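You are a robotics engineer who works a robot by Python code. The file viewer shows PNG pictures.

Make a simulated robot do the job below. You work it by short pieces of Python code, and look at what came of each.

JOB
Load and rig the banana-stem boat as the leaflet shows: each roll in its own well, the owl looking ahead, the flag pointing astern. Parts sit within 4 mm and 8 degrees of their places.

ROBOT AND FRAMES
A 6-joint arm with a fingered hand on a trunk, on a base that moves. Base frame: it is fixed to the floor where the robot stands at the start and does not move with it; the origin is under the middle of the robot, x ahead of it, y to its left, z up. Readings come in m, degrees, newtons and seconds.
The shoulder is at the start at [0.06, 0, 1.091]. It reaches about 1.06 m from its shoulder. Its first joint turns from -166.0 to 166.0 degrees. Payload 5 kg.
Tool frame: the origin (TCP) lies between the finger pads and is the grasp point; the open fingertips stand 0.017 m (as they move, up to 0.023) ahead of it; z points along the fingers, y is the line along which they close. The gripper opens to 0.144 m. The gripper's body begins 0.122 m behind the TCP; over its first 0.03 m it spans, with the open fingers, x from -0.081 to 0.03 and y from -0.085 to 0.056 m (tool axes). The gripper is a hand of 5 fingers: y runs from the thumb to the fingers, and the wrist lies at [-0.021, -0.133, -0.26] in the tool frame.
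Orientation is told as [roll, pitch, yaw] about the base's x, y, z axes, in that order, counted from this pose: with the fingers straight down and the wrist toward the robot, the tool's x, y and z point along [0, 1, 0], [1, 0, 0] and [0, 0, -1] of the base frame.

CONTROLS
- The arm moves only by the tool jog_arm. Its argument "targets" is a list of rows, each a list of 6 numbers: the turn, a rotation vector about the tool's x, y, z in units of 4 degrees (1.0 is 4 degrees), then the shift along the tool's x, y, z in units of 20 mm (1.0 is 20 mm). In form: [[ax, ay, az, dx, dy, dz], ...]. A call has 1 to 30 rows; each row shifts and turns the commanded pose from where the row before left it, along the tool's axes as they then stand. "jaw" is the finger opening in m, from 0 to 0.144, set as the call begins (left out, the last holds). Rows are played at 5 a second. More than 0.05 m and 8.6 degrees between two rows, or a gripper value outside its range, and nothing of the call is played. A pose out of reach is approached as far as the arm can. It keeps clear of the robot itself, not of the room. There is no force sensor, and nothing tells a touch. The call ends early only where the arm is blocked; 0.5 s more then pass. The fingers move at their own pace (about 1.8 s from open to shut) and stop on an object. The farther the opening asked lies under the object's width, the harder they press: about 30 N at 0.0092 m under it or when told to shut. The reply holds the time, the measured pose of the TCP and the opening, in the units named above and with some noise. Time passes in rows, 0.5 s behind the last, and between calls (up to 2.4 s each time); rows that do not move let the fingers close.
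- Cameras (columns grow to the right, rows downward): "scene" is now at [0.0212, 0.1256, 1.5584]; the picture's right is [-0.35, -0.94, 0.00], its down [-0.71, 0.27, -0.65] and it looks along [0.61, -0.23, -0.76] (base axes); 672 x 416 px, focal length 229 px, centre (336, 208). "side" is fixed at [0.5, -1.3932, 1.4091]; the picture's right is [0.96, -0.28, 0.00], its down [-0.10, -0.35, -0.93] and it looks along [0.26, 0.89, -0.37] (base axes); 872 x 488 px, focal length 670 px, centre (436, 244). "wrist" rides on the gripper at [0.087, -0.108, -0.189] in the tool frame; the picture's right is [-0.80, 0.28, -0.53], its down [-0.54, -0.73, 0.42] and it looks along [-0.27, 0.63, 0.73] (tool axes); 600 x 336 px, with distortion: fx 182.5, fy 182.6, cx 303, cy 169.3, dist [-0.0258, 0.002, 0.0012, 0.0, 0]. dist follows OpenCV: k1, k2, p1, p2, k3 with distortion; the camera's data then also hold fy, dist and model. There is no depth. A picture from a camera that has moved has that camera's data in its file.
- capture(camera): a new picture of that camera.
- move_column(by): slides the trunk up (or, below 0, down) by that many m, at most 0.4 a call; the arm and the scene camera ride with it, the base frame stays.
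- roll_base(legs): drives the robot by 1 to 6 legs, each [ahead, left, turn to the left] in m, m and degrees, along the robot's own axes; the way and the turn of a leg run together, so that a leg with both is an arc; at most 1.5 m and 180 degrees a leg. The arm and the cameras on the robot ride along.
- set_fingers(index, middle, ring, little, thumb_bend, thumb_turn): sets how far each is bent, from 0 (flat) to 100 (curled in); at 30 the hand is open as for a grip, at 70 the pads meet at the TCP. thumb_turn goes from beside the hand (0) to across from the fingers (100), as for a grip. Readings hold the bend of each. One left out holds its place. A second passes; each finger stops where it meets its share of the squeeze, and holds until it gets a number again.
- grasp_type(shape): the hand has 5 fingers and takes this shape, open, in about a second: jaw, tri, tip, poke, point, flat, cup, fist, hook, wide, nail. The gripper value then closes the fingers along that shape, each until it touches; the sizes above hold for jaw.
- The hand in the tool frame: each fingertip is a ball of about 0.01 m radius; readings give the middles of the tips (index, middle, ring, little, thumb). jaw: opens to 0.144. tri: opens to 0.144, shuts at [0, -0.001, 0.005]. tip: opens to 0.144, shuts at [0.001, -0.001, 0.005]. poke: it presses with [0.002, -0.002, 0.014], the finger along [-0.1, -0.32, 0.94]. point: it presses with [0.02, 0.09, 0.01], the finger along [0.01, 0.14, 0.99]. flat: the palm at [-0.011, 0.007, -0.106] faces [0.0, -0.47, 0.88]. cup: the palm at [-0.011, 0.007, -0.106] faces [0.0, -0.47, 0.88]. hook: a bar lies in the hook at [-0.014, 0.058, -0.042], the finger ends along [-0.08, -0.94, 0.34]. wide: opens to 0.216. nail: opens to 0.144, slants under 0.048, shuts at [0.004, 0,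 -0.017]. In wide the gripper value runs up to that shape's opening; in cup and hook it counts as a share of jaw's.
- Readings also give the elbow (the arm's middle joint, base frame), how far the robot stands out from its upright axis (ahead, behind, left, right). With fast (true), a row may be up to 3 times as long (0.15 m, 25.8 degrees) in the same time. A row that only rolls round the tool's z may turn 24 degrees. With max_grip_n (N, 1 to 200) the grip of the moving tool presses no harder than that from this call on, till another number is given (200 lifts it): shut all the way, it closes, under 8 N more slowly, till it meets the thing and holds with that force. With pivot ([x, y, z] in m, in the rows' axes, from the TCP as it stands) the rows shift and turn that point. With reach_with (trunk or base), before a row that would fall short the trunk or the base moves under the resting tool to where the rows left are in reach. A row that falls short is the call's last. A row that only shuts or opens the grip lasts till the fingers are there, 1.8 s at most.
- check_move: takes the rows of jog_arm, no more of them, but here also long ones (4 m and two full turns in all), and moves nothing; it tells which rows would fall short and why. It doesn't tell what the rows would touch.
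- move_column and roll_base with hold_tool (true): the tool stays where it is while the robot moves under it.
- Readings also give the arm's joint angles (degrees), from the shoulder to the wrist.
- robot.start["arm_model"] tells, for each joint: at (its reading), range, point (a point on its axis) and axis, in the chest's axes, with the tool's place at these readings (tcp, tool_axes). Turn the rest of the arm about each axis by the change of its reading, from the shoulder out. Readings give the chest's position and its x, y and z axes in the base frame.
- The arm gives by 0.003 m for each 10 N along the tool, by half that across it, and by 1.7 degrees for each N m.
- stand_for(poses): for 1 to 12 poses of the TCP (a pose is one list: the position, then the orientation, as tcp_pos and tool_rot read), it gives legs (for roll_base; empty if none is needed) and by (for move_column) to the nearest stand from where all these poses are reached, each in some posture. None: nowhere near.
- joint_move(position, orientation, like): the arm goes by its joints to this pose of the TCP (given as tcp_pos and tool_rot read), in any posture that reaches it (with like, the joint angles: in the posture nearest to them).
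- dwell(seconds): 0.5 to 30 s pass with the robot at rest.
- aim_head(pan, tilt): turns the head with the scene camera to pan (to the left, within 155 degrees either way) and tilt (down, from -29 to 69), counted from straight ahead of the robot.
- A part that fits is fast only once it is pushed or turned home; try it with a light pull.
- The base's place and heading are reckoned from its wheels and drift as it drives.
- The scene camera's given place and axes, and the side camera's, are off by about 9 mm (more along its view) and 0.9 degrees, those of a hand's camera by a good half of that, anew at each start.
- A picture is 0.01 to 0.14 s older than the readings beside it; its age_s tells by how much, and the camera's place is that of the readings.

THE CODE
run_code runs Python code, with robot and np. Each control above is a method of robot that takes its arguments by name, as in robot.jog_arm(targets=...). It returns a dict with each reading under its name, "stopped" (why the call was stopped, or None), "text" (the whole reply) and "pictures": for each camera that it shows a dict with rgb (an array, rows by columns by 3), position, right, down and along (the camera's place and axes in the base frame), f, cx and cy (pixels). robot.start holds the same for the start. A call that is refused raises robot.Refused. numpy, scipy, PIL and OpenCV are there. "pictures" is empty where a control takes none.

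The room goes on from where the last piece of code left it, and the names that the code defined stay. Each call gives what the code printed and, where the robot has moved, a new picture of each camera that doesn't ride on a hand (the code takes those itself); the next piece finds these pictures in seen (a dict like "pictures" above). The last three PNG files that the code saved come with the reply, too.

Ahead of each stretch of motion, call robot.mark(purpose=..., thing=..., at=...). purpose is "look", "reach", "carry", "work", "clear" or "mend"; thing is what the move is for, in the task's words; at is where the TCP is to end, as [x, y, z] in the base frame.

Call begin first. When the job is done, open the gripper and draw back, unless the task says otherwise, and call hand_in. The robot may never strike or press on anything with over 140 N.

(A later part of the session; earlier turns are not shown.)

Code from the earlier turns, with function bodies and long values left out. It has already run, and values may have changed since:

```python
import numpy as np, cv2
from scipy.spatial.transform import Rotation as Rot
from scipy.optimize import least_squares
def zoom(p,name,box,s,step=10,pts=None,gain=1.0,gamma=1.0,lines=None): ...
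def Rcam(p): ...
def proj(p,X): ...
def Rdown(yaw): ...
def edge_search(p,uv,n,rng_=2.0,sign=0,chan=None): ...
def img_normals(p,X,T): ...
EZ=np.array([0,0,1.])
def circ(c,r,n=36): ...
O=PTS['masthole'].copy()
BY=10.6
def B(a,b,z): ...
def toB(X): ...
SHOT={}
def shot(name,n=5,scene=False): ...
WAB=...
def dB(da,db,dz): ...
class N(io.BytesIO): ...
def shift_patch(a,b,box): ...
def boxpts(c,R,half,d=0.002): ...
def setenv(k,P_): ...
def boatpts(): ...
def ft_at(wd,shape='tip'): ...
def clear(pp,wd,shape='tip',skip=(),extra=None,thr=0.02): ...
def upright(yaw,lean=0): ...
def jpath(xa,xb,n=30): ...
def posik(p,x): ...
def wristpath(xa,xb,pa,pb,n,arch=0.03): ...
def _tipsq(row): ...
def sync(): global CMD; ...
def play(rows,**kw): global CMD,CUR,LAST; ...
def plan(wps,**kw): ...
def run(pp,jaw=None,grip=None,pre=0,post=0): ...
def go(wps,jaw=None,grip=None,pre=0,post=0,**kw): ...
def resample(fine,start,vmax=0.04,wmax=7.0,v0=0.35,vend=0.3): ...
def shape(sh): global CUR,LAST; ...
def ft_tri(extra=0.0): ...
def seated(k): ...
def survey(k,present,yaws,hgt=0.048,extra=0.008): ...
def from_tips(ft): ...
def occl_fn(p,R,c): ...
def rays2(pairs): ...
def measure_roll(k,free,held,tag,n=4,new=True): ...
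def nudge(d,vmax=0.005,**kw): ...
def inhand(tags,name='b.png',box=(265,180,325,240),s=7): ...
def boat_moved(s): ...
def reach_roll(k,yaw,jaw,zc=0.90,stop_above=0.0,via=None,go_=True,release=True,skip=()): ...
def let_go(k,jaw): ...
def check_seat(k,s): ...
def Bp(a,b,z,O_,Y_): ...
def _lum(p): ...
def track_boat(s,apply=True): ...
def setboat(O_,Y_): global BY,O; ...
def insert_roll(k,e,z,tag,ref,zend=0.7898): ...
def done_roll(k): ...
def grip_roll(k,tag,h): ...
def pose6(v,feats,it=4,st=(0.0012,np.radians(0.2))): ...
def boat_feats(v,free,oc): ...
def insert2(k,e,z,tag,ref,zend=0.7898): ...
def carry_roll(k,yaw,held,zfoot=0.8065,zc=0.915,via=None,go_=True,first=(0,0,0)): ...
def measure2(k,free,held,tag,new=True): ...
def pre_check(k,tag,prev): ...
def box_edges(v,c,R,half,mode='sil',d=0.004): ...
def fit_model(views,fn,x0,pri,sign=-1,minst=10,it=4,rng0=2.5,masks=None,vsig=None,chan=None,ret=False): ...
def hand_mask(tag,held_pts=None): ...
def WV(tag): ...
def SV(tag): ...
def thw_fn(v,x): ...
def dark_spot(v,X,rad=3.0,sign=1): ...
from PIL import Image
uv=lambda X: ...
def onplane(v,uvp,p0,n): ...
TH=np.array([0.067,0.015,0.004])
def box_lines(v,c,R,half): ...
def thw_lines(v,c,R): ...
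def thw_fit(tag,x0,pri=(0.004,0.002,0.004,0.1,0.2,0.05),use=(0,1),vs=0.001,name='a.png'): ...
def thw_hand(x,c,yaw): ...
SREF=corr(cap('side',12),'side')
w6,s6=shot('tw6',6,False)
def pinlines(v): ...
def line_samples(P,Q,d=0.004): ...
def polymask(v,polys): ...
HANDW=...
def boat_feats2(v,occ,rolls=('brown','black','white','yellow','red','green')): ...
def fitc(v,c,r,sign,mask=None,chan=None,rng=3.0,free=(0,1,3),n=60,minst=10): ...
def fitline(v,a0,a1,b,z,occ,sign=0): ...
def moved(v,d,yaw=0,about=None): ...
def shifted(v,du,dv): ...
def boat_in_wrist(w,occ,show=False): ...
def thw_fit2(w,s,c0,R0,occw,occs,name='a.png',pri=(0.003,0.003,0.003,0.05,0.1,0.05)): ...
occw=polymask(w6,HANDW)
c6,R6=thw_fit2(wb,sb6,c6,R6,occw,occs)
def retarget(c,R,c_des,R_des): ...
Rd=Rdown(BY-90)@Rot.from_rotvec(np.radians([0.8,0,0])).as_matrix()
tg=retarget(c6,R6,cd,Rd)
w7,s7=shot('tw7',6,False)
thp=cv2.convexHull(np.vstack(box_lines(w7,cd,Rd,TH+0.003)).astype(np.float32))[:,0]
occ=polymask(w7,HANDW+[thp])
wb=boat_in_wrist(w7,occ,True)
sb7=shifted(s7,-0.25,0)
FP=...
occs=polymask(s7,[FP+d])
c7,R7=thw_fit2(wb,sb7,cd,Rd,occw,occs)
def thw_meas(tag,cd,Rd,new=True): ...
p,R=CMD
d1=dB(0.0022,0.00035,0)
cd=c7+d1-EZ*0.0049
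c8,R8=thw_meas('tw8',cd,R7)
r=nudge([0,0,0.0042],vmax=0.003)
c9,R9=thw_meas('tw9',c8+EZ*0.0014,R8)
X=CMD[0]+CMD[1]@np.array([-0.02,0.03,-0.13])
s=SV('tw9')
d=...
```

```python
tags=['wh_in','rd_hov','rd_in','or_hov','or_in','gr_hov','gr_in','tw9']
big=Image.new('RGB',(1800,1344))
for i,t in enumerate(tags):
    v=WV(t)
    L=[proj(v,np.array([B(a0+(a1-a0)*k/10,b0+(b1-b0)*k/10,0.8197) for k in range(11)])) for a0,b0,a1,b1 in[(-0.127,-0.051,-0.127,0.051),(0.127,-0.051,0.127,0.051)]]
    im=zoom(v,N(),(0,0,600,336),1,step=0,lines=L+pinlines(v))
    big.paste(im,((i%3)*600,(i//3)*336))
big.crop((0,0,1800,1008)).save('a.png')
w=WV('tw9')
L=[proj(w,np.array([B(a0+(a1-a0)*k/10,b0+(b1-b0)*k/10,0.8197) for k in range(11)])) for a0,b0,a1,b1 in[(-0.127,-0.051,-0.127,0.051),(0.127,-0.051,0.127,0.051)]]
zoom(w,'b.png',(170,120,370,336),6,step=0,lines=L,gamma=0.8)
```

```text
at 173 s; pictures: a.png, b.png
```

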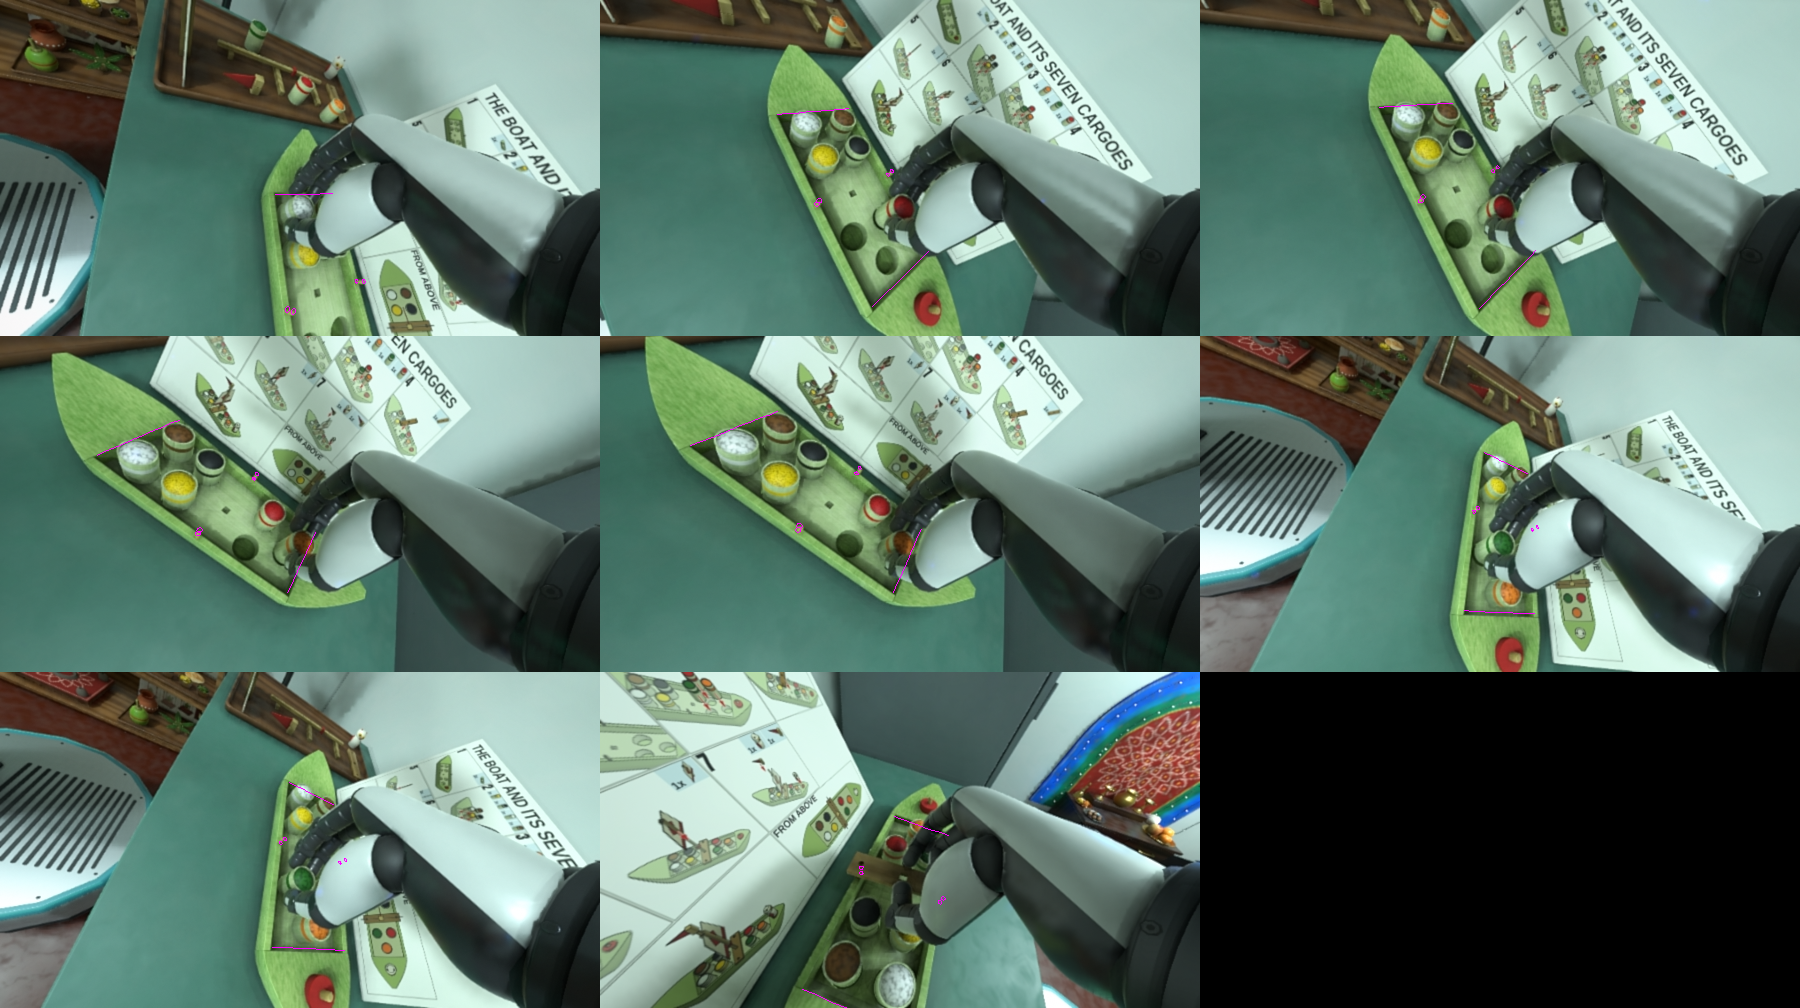

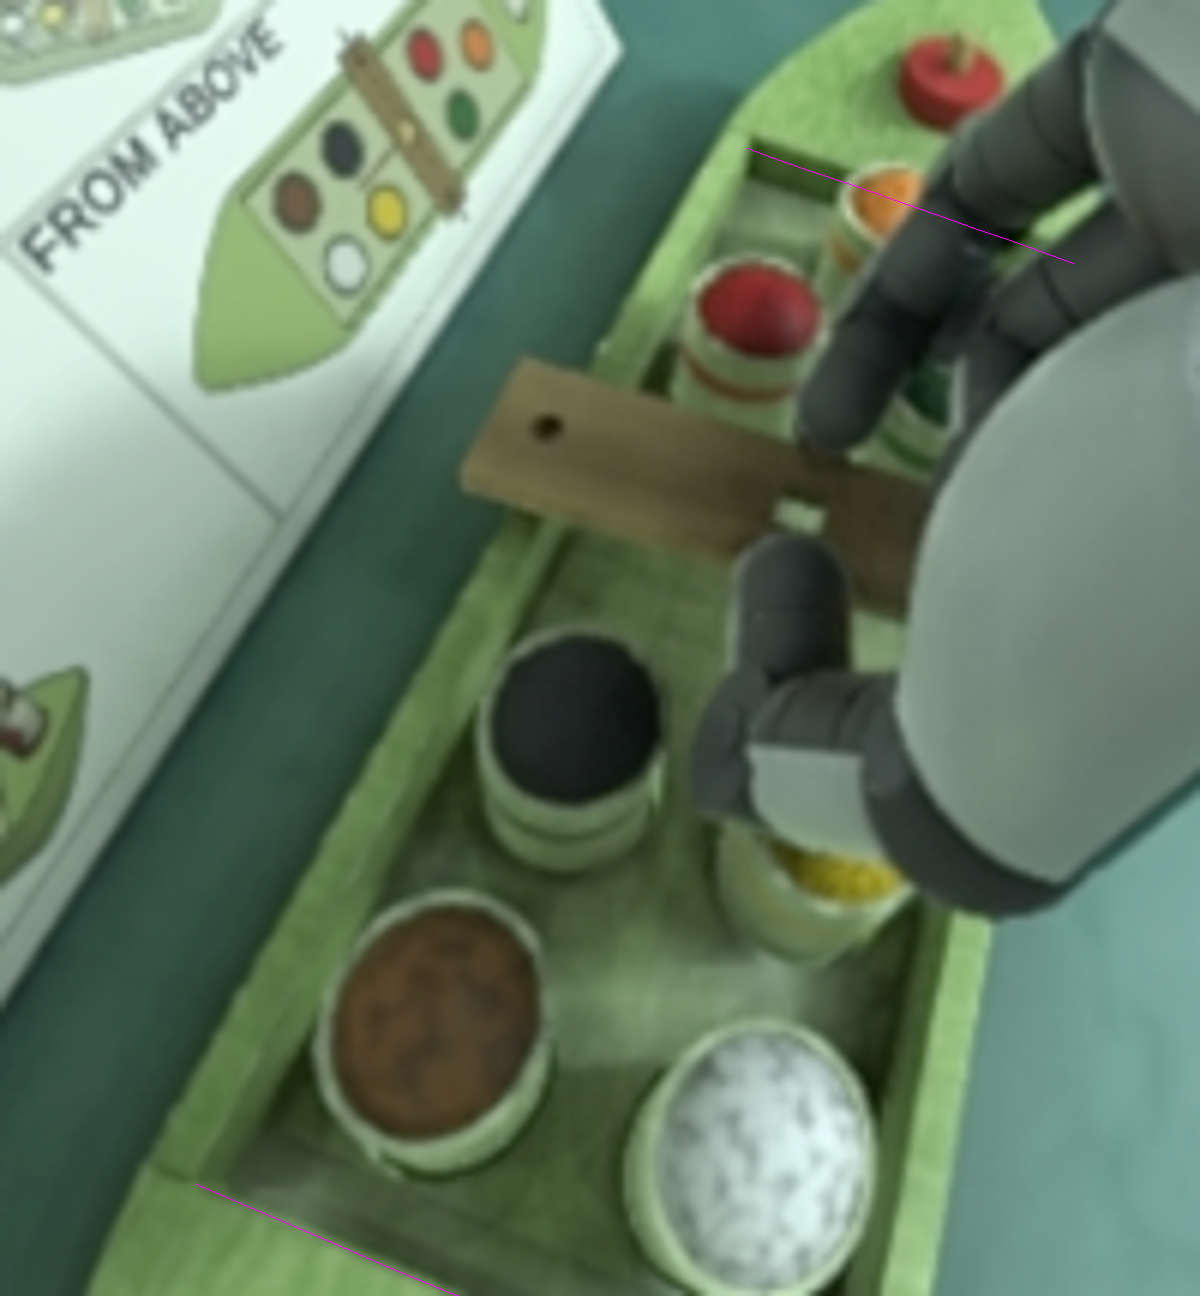

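```python
HANDT=[[(284,175),(295,150),(320,125),(352,108),(380,105),(600,180),(600,336),(400,336),(400,228),(345,262),(318,262),(300,248),(276,240),(270,215),(278,195)]]
VIEWS={}
for t in ['rd_hov','rd_in','or_hov','or_in','wh_in','gr_hov','gr_in']:
    v=WV(t);pres=['brown','black','yellow']+(['white'] if t!='wh_in' else [])+(['red'] if t[:2] in('or','gr') else [])
    VIEWS[t]=dict(v=v,rolls=pres,polys=HANDT,pins=True)
for t,c_,R_ in [('tw6',c6,R6),('tw7',c7,R7),('tw8',c8,R8),('tw9',c9,R9)]:
    v=WV(t);thp=cv2.convexHull(np.vstack(box_lines(v,c_,R_,TH+0.004)).astype(np.float32))[:,0]
    VIEWS[t]=dict(v=v,rolls=['brown','black','yellow','white','red'],polys=HANDW+[thp],pins=False)
RN=['brown','black','yellow','white','red']
# parameters (mm): rolls 10, rim z, fill r, pins 4, pin r, ends 2, outer b (2)
G0=np.r_[np.array([WAB[k] for k in RN]).ravel()*1000,837.9,14.9,0,-55,0,55,2.6,-128,128,-59.2,59.2]
GS=np.r_[[0.8]*10,1.0,0.5,0.05,1,0.05,1,0.5,3,3,1,1]
def Bv(P): 
    P=np.atleast_2d(P)/1000;s_,c_=np.sin(np.radians(BY)),np.cos(np.radians(BY))
    return np.stack([O[0]+P[:,0]*s_+P[:,1]*c_,O[1]-P[:,0]*c_+P[:,1]*s_,P[:,2]],1)
def camx(v,x):
    q=dict(v);R_=Rcam(v);q['position']=v['position']+R_@x[3:]/1000;q['right'],q['down'],q['along']=(R_@cv2.Rodrigues(np.radians(x[:3]))[0]).T;return q
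def geo(G,D,cam):
    F=[]
    for k in D['rolls']:
        i=RN.index(k);c=Bv([G[2*i],G[2*i+1],G[10]])[0]
        X,T=circ(c,G[11]/1000 if k!='white' else 0.0171,40)
        d=cam-c;ang=np.degrees(np.arctan2(np.hypot(*d[:2]),d[2]));dd=((X-c)@np.r_[d[:2],0])/np.hypot(*d[:2])/np.linalg.norm(X[0]-c)
        ok=(dd>-0.35)|(ang<25) if k!='white' else (dd<0.1)|(ang<15)
        F.append((k,X,T,ok,dict(sign=1) if k in('brown','black','red') else (dict(sign=-1) if k=='white' else dict(chan=(0,0,1)))))
    for j,sg in((17,1),(18,-1)):
        X,T=line_samples(Bv([G[j],-48,819.7])[0],Bv([G[j],48,819.7])[0],0.00399);F.append(('end',X,T,np.ones(len(X),bool),dict(sign=0)))
    for j in(19,20):
        X,T=line_samples(Bv([-110,G[j],819.7])[0],Bv([110,G[j],819.7])[0],0.00799);bc=toB(cam)[1]*1000
        F.append(('gun',X,T,np.ones(len(X),bool)&((bc-G[j])*np.sign(G[j])<0),dict(sign=0)))
    if D['pins']:
        for j in(12,14):
            c=Bv([G[j],G[j+1],0])[0];d=np.r_[(c-cam)[:2],0];d/=np.linalg.norm(d);lat=np.cross(EZ,d);zs=np.linspace(0.8215,0.8305,6)
            for sg in(1,-1):
                X=np.array([c+lat*sg*G[16]/1000+EZ*z for z in zs]);F.append(('pin',X,np.tile(EZ*sg,(6,1)),np.ones(6,bool),dict(pin=c+EZ*0.826)))
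    return F
def rollocc(v,X,D,own):
    ok=np.ones(len(X),bool);d=v['position']-X;d/=np.linalg.norm(d,axis=1)[:,None]
    for k in WAB:
        if k==own or (k not in D['rolls'] and D['pins'] and k not in('orange',)):continue
        cc=B(*WAB[k],0)
        for t in np.arange(0.002,0.05,0.003):
            Y_=X+d*t;ok&=~((np.linalg.norm(Y_[:,:2]-cc[:2],axis=1)<0.0205)&(Y_[:,2]<0.844))
    return ok
G=G0.copy();CX={t:np.zeros(6) for t in VIEWS};CS=np.r_[[0.2]*3,[1.3]*3];names=list(VIEWS)
for it in range(4):
    M={}
    for t,D in VIEWS.items():
        v=camx(D['v'],CX[t]);pm=polymask(v,D['polys']);M[t]=[];D['cam']=v['position']
        for nm,X,T,ok,kw in geo(G,D,D['cam']):
            uv_,nn=img_normals(v,X,T)
            if 'pin' in kw:
                if (uv_.mean(0)-proj(v,kw['pin'])[0])@nn[0]<0: nn=-nn
                kw=dict(chan=(-1,0.8,0.2))
            off,st=edge_search(v,uv_,nn,rng_=(2.5 if nm!='pin' else 1.5) if it<2 else 1.25,**kw)
            ok=ok&(st>(6 if nm=='pin' else 9))&pm(v,X)&rollocc(v,X,D,nm)
            M[t].append((uv_+off[:,None]*nn,nn,ok,nm))
    def res_view(G_,x,t):
        D=VIEWS[t];v=camx(D['v'],x);out=[]
        for (nm,X,T,_,_),(m,nn,ok,_) in zip(geo(G_,D,D['cam']),M[t]):
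            r_=((proj(v,X)-m)*nn).sum(1)[ok]/0.35;out.append(np.sign(r_)*np.sqrt(np.log1p((2*r_)**2))/2)
        return np.concatenate(out+[x/CS])
    def fall(y): return np.concatenate([res_view(y[:len(G)],y[len(G)+6*i:len(G)+6*i+6],t) for i,t in enumerate(names)]+[(y[:len(G)]-G0)/GS])
    s_=least_squares(fall,np.r_[G,np.concatenate([CX[t] for t in names])],max_nfev=8,diff_step=None)
    G=s_.x[:len(G)];CX={t:s_.x[len(G)+6*i:len(G)+6*i+6] for i,t in enumerate(names)}
print((G-G0).round(2));sd=np.sqrt(np.diag(np.linalg.inv(s_.jac.T@s_.jac)));print(sd[:len(G)].round(2))
for t in names: print(t,CX[t].round(2),[(m[3],int(m[2].sum())) for m in M[t]])
```

```text
[ 0.62  0.59 -1.15 -0.08  0.58 -0.36 -0.17 -1.24 -0.72 -0.56 -0.36  0.15  0.02 -0.38  0.    0.1  -0.04 -1.14  1.99  0.09 -0.62]
[0.18 0.26 0.15 0.26 0.14 0.25 0.18 0.26 0.18 0.28 0.16 0.03 0.05 0.3  0.05 0.75 0.05 0.21 0.27 0.29 0.29]
rd_hov [ 0.1   0.12  0.06 -0.1  -1.55  0.25] [('brown', 25), ('black', 25), ('yellow', 21), ('white', 21), ('end', 7), ('end', 15), ('gun', 0), ('gun', 7), ('pin', 6), ('pin', 6), ('pin', 0), ('pin', 0)]
rd_in [-0.1   0.19  0.01  0.08 -1.04  0.46] [('brown', 25), ('black', 25), ('yellow', 24), ('white', 21), ('end', 6), ('end', 14), ('gun', 0), ('gun', 7), ('pin', 6), ('pin', 6), ('pin', 0), ('pin', 0)]
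or_hov [ 0.13  0.14  0.04  0.1  -2.26  0.42] [('brown', 25), ('black', 24), ('yellow', 24), ('white', 21), ('red', 22), ('end', 9), ('end', 4), ('gun', 0), ('gun', 12), ('pin', 6), ('pin', 6), ('pin', 6), ('pin', 6)]
or_in [ 0.05  0.06 -0.06 -1.17 -1.22 -0.81] [('brown', 25), ('black', 24), ('yellow', 24), ('white', 21), ('red', 18), ('end', 8), ('end', 2), ('gun', 0), ('gun', 12), ('pin', 6), ('pin', 6), ('pin', 6), ('pin', 6)]
wh_in [ 0.03  0.08 -0.04  0.46  0.06  1.03] [('brown', 0), ('black', 0), ('yellow', 14), ('end', 1), ('end', 0), ('gun', 0), ('gun', 10), ('pin', 6), ('pin', 6), ('pin', 6), ('pin', 6)]
gr_hov [ 0.09  0.03 -0.05  0.29 -0.47  0.52] [('brown', 0), ('black', 0), ('yellow', 12), ('white', 9), ('red', 0), ('end', 4), ('end', 24), ('gun', 0), ('gun', 0), ('pin', 6), ('pin', 6), ('pin', 0), ('pin', 0)]
gr_in [ 0.01  0.11 -0.07  0.99  0.47  1.45] [('brown', 0), ('black', 0), ('yellow', 11), ('white', 10), ('red', 0), ('end', 4), ('end', 24), ('gun', 0), ('gun', 0), ('pin', 6), ('pin', 6), ('pin', 0), ('pin', 0)]
tw6 [ 0.01  0.06  0.15 -0.79  1.47 -0.6 ] [('brown', 40), ('black', 40), ('yellow', 16), ('white', 35), ('red', 11), ('end', 11), ('end', 7), ('gun', 7), ('gun', 21)]
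tw7 [-0.07  0.01  0.08 -1.14  1.26 -1.15] [('brown', 40), ('black', 40), ('yellow', 5), ('white', 35), ('red', 22), ('end', 11), ('end', 6), ('gun', 6), ('gun', 20)]
tw8 [-0.15  0.09  0.11 -0.47  1.84 -0.87] [('brown', 40), ('black', 40), ('yellow', 7), ('white', 31), ('red', 20), ('end', 9), ('end', 6), ('gun', 6), ('gun', 20)]
tw9 [-0.15  0.07  0.06 -0.19  1.82 -0.98] [('brown', 40), ('black', 40), ('yellow', 9), ('white', 31), ('red', 20), ('end', 9), ('end', 6), ('gun', 6), ('gun', 20)]
at 173 s; pictures: none, as the robot has not moved
```

```python
for t,c_,R_,pc in [('tw7',c7,R7,[0.9838,-0.3666,0.8373]),('tw8',c8,R8,[0.9845,-0.3687,0.8348]),('tw9',c9,R9,[0.9845,-0.3687,0.8366])]:
    wb=camx(WV(t),CX[t]);s=SV(t);d=proj(s,np.array(pc))[0]-proj(s6,np.array([0.984,-0.3683,0.857]))[0]
    print(t);out=thw_fit2(wb,shifted(s,-0.25,0),c_,R_,occw,polymask(s,[FP+d]))
c9b,R9b=out
# pins in the side view
def pin_side(s):
    for j in(12,14):
        c=Bv([G[j],G[j+1],0])[0];d=np.r_[(c-s['position'])[:2],0];d/=np.linalg.norm(d);lat=np.cross(EZ,d);o=[]
        for sg in(1,-1):
            X=np.array([c+lat*sg*0.00256+EZ*z for z in np.linspace(0.8215,0.8305,6)]);uv_,nn=img_normals(s,X,np.tile(EZ,(6,1)))
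            if (uv_.mean(0)-proj(s,c+EZ*0.826)[0])@nn[0]<0:nn=-nn
            off,st=edge_search(s,uv_,nn,rng_=1.25,chan=(-1,0.6,0.4));o.append((off*nn[:,0])[st>3].round(2))
        print(j,o)
pin_side(SREF)
```

```text
tw7
  fit [-0.0003  0.0002 -0.0002 -0.0006 -0.0002  0.0002] sd [0.0003 0.0003 0.0004 0.0213 0.0031 0.0036] n [58, 55] res 0.08 view shifts [[-0.0, 0.0, -0.0], [0.0, -0.0, 0.0]]
  centre [ -2.62  -0.58 839.88] near hole [ -2.88 -55.56 835.73] far hole [ -2.6   54.44 836.03] rot [1.64 0.16 0.15]
   wrist far hole spot - model [ 0.28 -0.26]
   side near hole spot - model [-0.04  0.58]
tw8
  fit [-0.0001  0.0001 -0.      0.0015 -0.0002 -0.0005] sd [0.0003 0.0003 0.0004 0.0186 0.0028 0.0033] n [69, 63] res 0.08 view shifts [[-0.0, 0.0, -0.0], [0.0, 0.0, 0.0]]
  centre [ -0.29  -0.21 838.04] near hole [  2.19 -55.16 834.09] far hole [ -2.94  54.72 833.99] rot [ 1.26 -0.08 -2.67]
   wrist far hole spot - model [ 0.17 -0.02]
   side near hole spot - model [-0.19  0.82]
tw9
  fit [-0.0002  0.0002 -0.0002 -0.0022 -0.0007 -0.0001] sd [0.0003 0.0003 0.0004 0.0205 0.0029 0.0035] n [66, 60] res 0.09 view shifts [[0.0, -0.0, 0.0], [-0.1, 0.0, -0.0]]
  centre [ -0.2   -0.91 839.33] near hole [  2.28 -55.88 835.82] far hole [ -2.67  54.   834.84] rot [-0.06 -0.51 -2.58]
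   wrist far hole spot - model [ 0.13 -0.14]
   side near hole spot - model [0.  0.3]
12 [array([-0.09, -0.14, -0.11, -0.12, -0.07,  0.03]), array([0.17, 0.17, 0.19, 0.27, 0.18, 0.12])]
14 [array([-0.42, -0.45, -0.47, -0.48, -0.42, -0.25]), array([-0.18, -0.19, -0.18, -0.28, -0.2 , -0.14])]
at 173 s; pictures: a.png
```

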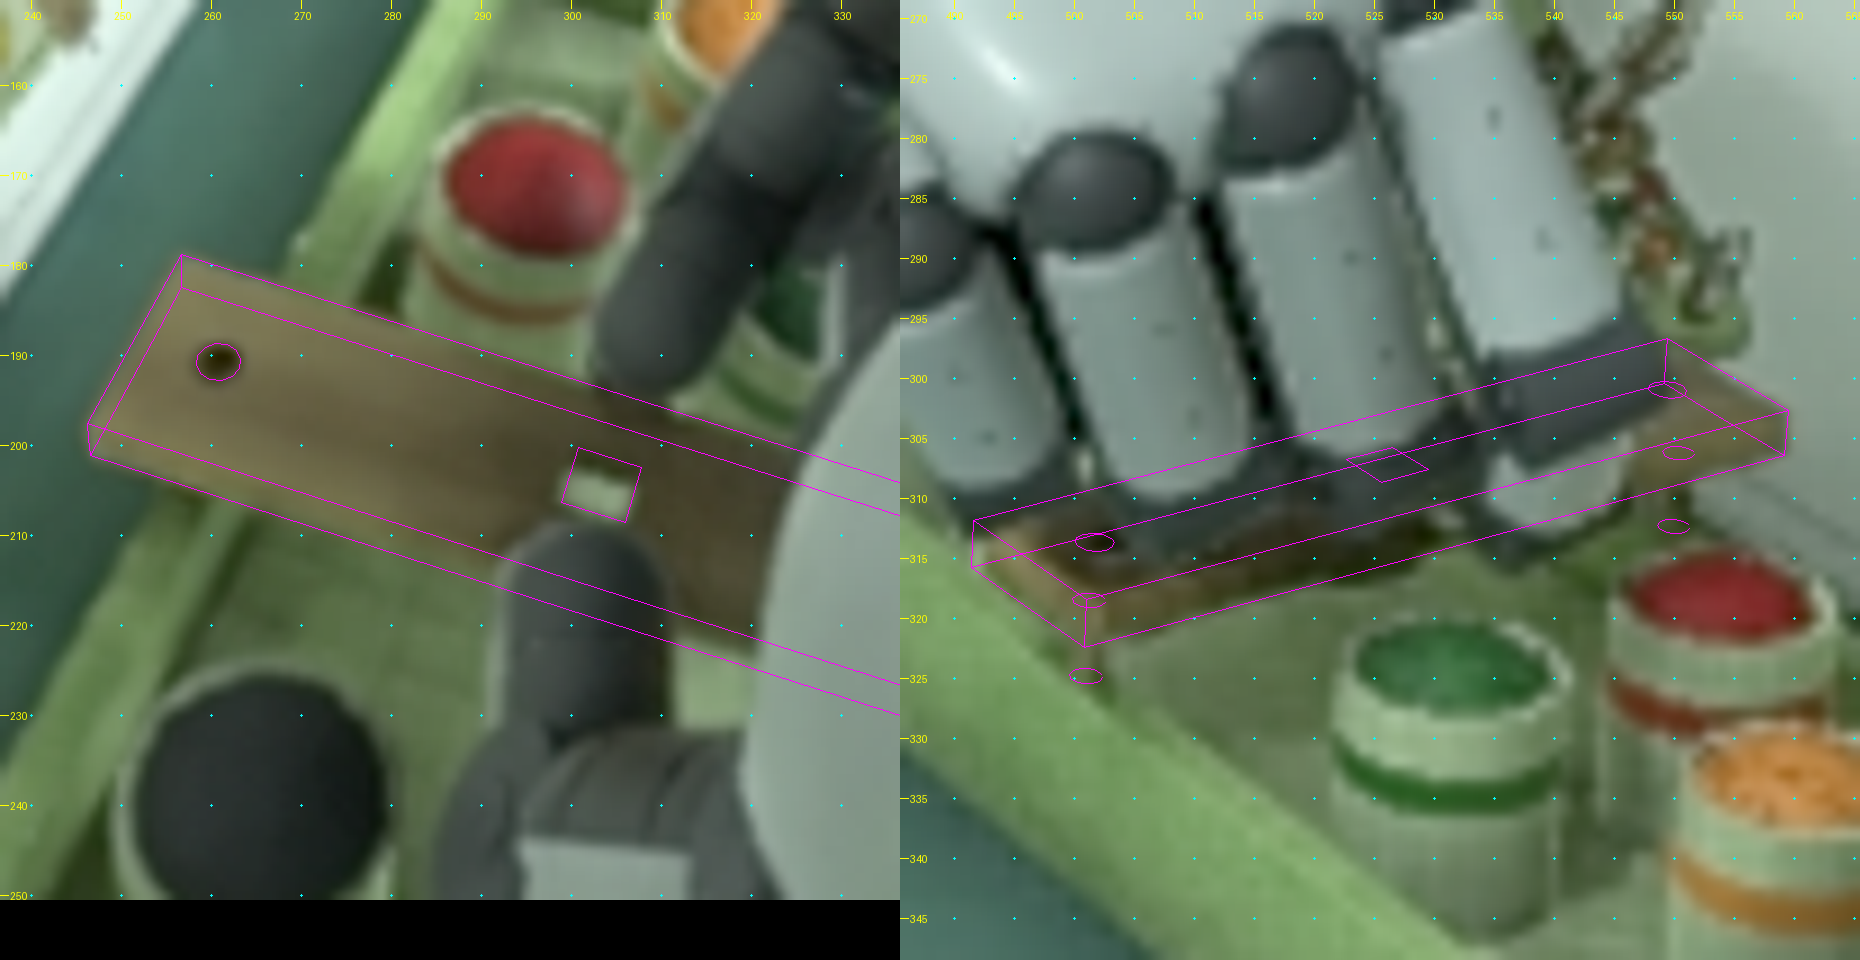

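```python
def bundle_view(v,polys,rolls=('brown','black','yellow','white','red'),pins=False,it=4):
    D=dict(v=v,rolls=list(rolls),polys=polys,pins=pins);x=np.zeros(6)
    for k in range(it):
        vv=camx(v,x);pm=polymask(vv,polys);Mm=[]
        for nm,X,T,ok,kw in geo(G,D,vv['position']):
            uv_,nn=img_normals(vv,X,T)
            if 'pin' in kw:
                if (uv_.mean(0)-proj(vv,kw['pin'])[0])@nn[0]<0: nn=-nn
                kw=dict(chan=(-1,0.8,0.2))
            off,st=edge_search(vv,uv_,nn,rng_=2.5 if k<2 else 1.25,**kw)
            ok=ok&(st>9)&pm(vv,X)&rollocc(vv,X,D,nm);Mm.append((X[ok],(uv_+off[:,None]*nn)[ok],nn[ok]))
        X_,m_,n_=[np.vstack([m[i] for m in Mm]) for i in range(3)]
        def f(y):
            r_=((proj(camx(v,y),X_)-m_)*n_).sum(1)/0.35
            return np.r_[np.sign(r_)*np.sqrt(np.log1p((2*r_)**2))/2,y/CS]
        s_=least_squares(f,x);x=s_.x
    print('  view corr',x.round(2),len(X_),np.median(np.abs(((proj(camx(v,x),X_)-m_)*n_).sum(1))).round(2))
    return camx(v,x)
def thw_meas(tag,cd,Rd,new=True):
    if new: w,s=shot(tag,6,False)
    else: w,s=WV(tag),SV(tag)
    thp=cv2.convexHull(np.vstack(box_lines(w,cd,Rd,TH+0.004)).astype(np.float32))[:,0]
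    wb=bundle_view(w,HANDW+[thp]);sb_=shifted(s,-0.135,0)
    d=proj(s,CMD[0])[0]-proj(s6,np.array([0.984,-0.3683,0.857]))[0]
    track_boat(s,apply=False)
    return thw_fit2(wb,sb_,cd,Rd,occw,polymask(s,[FP+d]))
Rd=Rdown(BY-90)@Rot.from_rotvec(np.radians([-0.06,0,0])).as_matrix()
cd=B(0,-0.0002,0.8418)
tg=retarget(c9b,R9b,cd,Rd);print(tg[0]-CMD[0])
p,R=CMD
r=go([(p+EZ*0.0022,R),tg],vmax=0.002,wmax=1.2,blend=0.0003)
c10,R10=thw_meas('tw10',cd,Rd)
```

```text
[ 0.0007 -0.0002  0.0025]
t 174.5 cmd [ 0.9852 -0.3689  0.8391] pic-cmd [ 0.7 -0.1 -0. ] read-cmd [ 1.4  0.3 -0.6] drot [-0.05  0.19  0.32] w 0.0218 stopped None q [  6.7  29.  117.4 -94.2  44.4 153. ] chest z 1.0896
  view corr [-0.06  0.01  0.1   0.19  1.14 -0.58] 176 0.1
boat moved (mm, mm, deg) [ 0.59  2.27 -0.24] res 0.74
  fit [ 0.0006  0.0005  0.0009  0.0105 -0.0046  0.0126] sd [0.0003 0.0003 0.0004 0.0201 0.0035 0.0037] n [64, 52] res 0.09 view shifts [[0.0, -0.0, -0.0], [0.0, 0.0, 0.0]]
  centre [ -0.41   0.47 842.72] near hole [ -1.13 -54.55 838.97] far hole [  0.24  55.44 838.46] rot [ 0.54 -0.26  0.72]
   wrist far hole spot - model [ 0.27 -0.3 ]
   side near hole spot - model [0.44 0.02]
at 175 s; pictures: scene, side, a.png
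```

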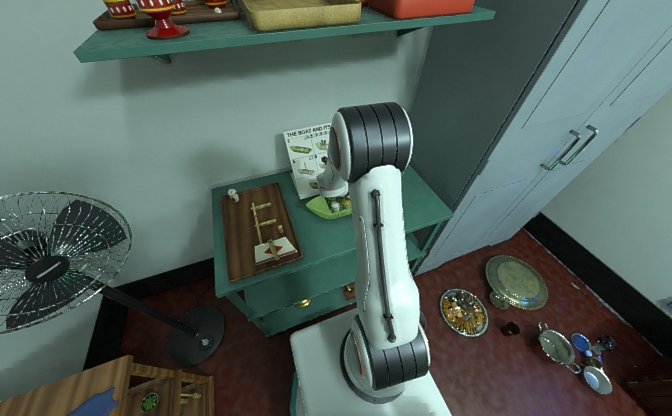

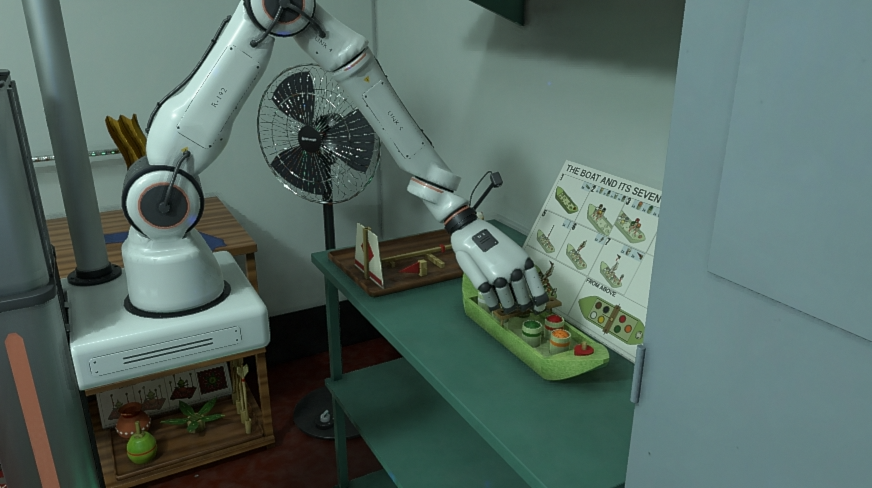

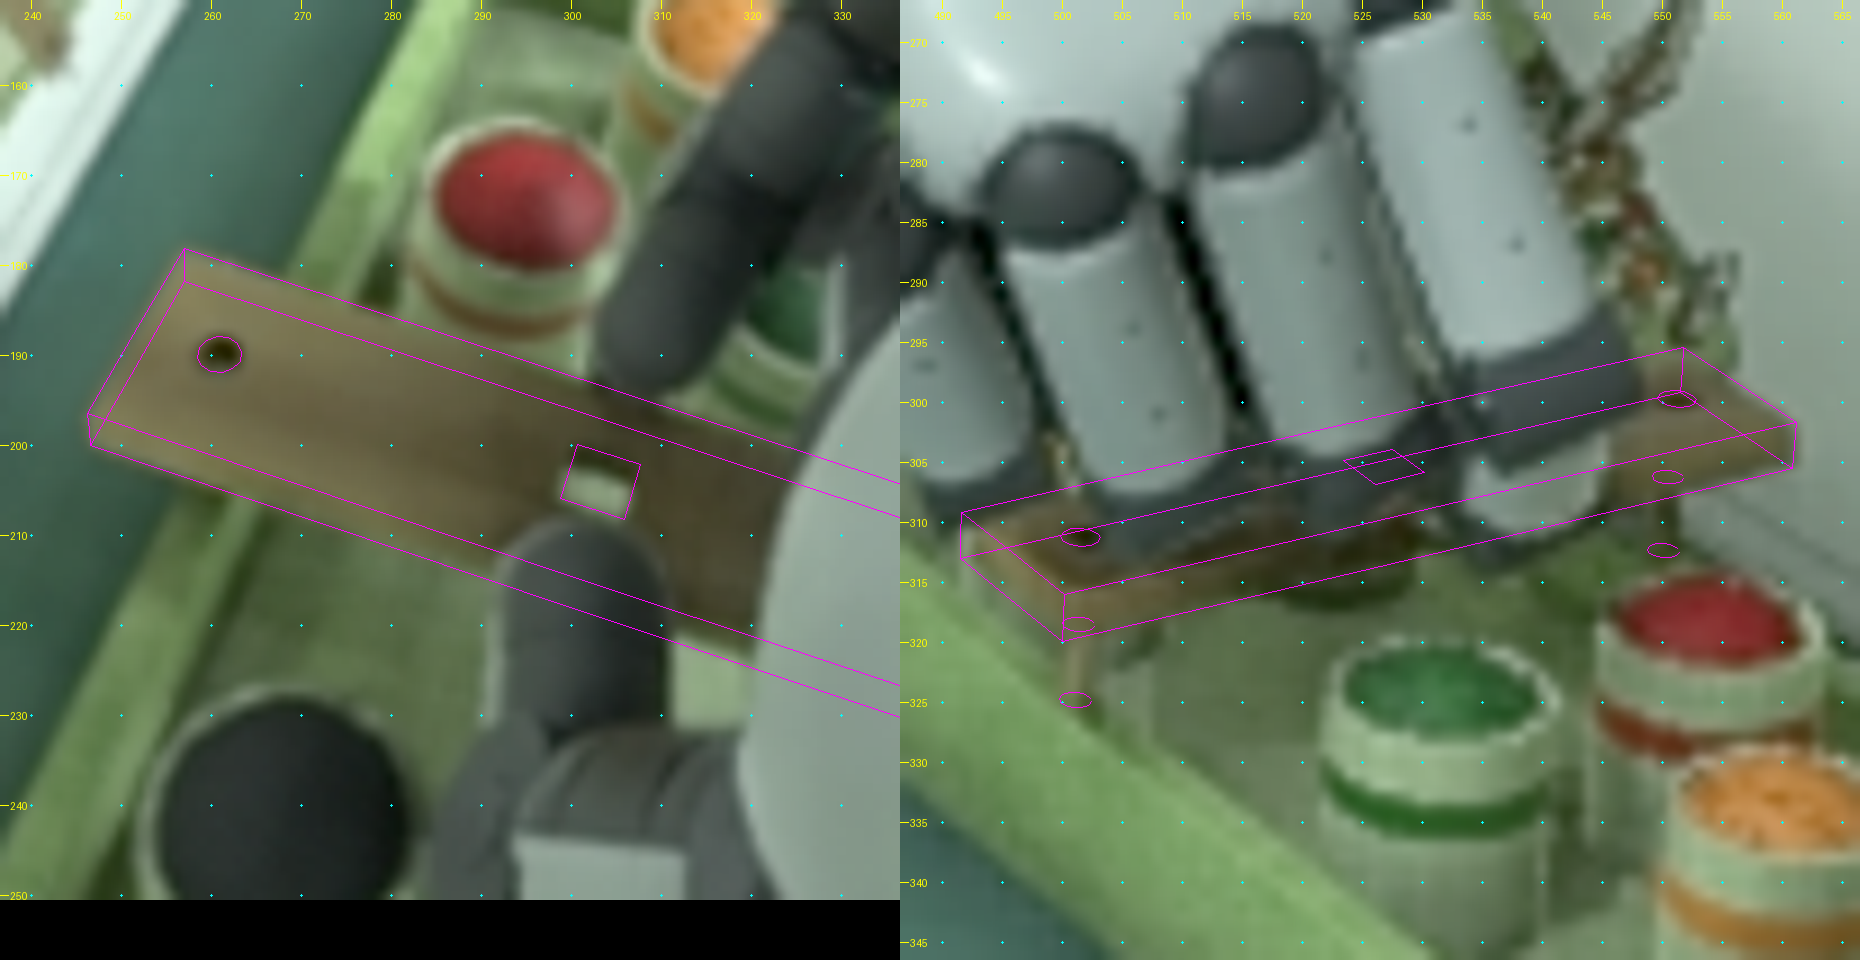

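```python
Rd=Rdown(BY-90)@Rot.from_rotvec(np.radians([0.54,0,0.08])).as_matrix()
cd=B(0,-0.0001,c10[2])
tg=retarget(c10,R10,cd,Rd);print((tg[0]-CMD[0])*1000)
pp=[tg,tg]+[(tg[0]-EZ*d,tg[1]) for d in(0.0015,0.003,0.0042,0.0053)]
r=run(pp)
c11,R11=thw_meas('tw11',cd-EZ*0.005,Rd)
print(shift_patch(SHOT['tw10']['s']['rgb'],SHOT['tw11']['s']['rgb'],(455,235,505,275)),r['fingertips'][0],r['fingertips'][4])
```

```text
[-0.446  -0.4816  0.0064]
t 176.0 cmd [ 0.9848 -0.3694  0.8338] pic-cmd [0.  0.5 0.3] read-cmd [-0.1  0.7 -0.1] drot [-0.21 -0.02  0.23] w 0.0218 stopped None q [  6.8  29.6 117.9 -96.6  43.9 155.5] chest z 1.0896
  view corr [-0.07  0.07  0.06 -0.48  0.87  0.41] 177 0.11
boat moved (mm, mm, deg) [ 0.59  2.34 -0.24] res 0.76
  fit [-0.0001  0.     -0.0002  0.0172 -0.0024  0.0018] sd [0.0003 0.0003 0.0004 0.0212 0.0031 0.0036] n [59, 62] res 0.1 view shifts [[-0.0, -0.0, 0.0], [0.0, 0.0, -0.0]]
  centre [ -0.05  -0.14 837.49] near hole [ -0.33 -55.15 833.63] far hole [  0.01  54.85 833.36] rot [ 1.52 -0.14  0.18]
   wrist far hole spot - model [ 0.28 -0.36]
   side near hole spot - model [0.53 0.17]
(array([-0.62,  3.58], dtype=float32), 0.991) [0.0035, 0.0213, -0.015] [0.0032, -0.0232, -0.0184]
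at 176 s; pictures: scene, side, a.png
```

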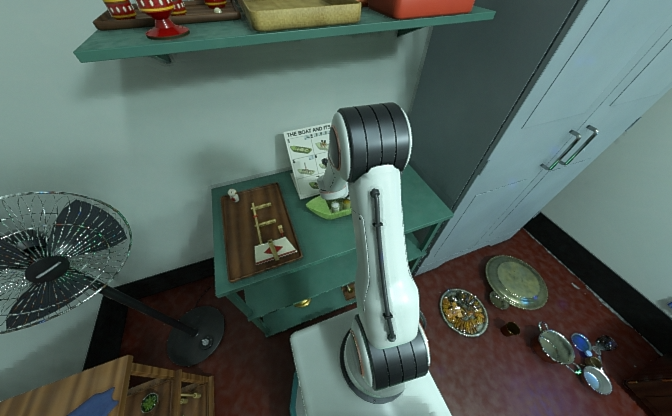

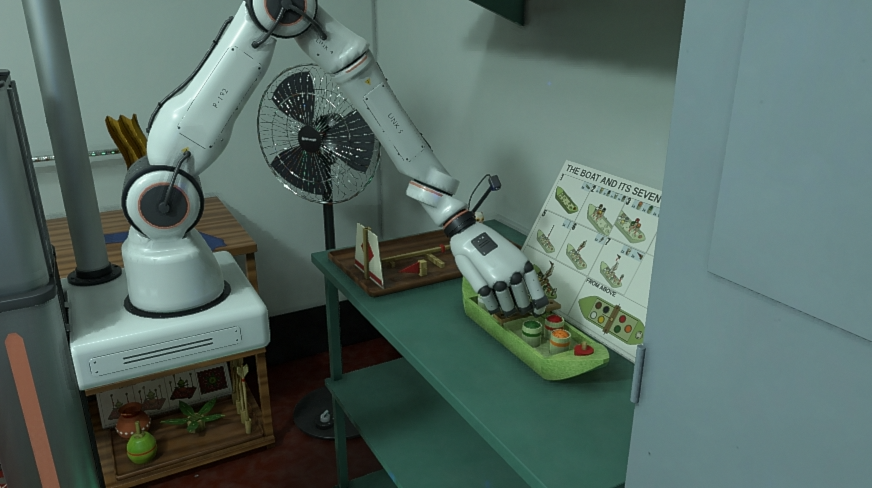

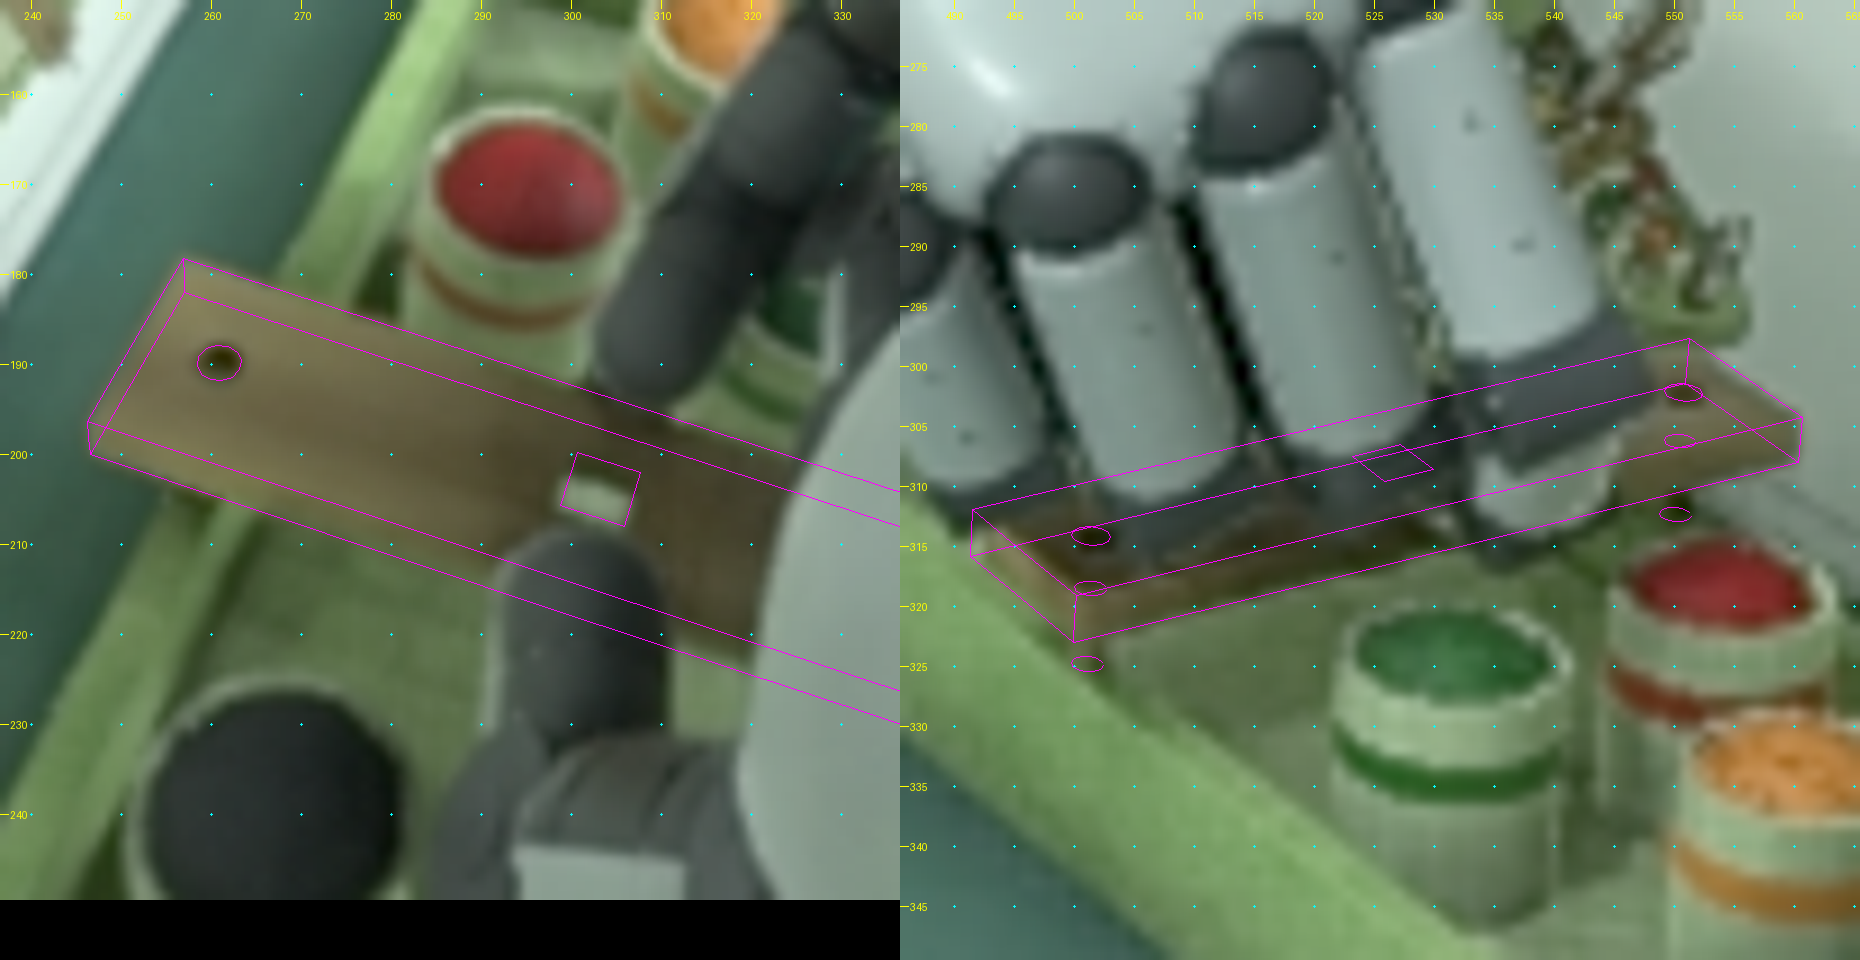

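```python
r=nudge([0,0,-0.003],vmax=0.0016)
c12,R12=thw_meas('tw12',c11-EZ*0.002,R11)
print(shift_patch(SHOT['tw11']['s']['rgb'],SHOT['tw12']['s']['rgb'],(455,235,505,275)),r['fingertips'][0],r['fingertips'][4])
```

```text
t 177.3 cmd [ 0.9848 -0.3694  0.8308] pic-cmd [ 0.7 -1.6  0.2] read-cmd [ 1.1 -0.1 -1.1] drot [ 0.03 -0.04  0.11] w 0.0215 stopped None q [  7.   29.9 117.8 -96.7  43.7 155.8] chest z 1.0896
  view corr [-0.06  0.07 -0.03 -0.41  1.66 -1.19] 176 0.11
boat moved (mm, mm, deg) [ 0.6   2.33 -0.24] res 0.75
  fit [ 0.0002 -0.0005 -0.0003 -0.0016  0.0527  0.0328] sd [0.0003 0.0003 0.0004 0.0197 0.0027 0.0036] n [59, 68] res 0.07 view shifts [[0.0, -0.0, -0.0], [-0.0, 0.0, 0.0]]
  centre [  0.43  -0.08 835.17] near hole [ -1.72 -54.77 828.47] far hole [  2.38  55.02 833.89] rot [1.43 2.86 2.1 ]
   wrist far hole spot - model [ 0.25 -0.28]
   side near hole spot - model [0.26 0.29]
(array([0.14, 1.34], dtype=float32), 0.972) [0.0032, 0.0214, -0.0148] [0.0042, -0.0229, -0.018]
at 177 s; pictures: scene, side, a.png
```

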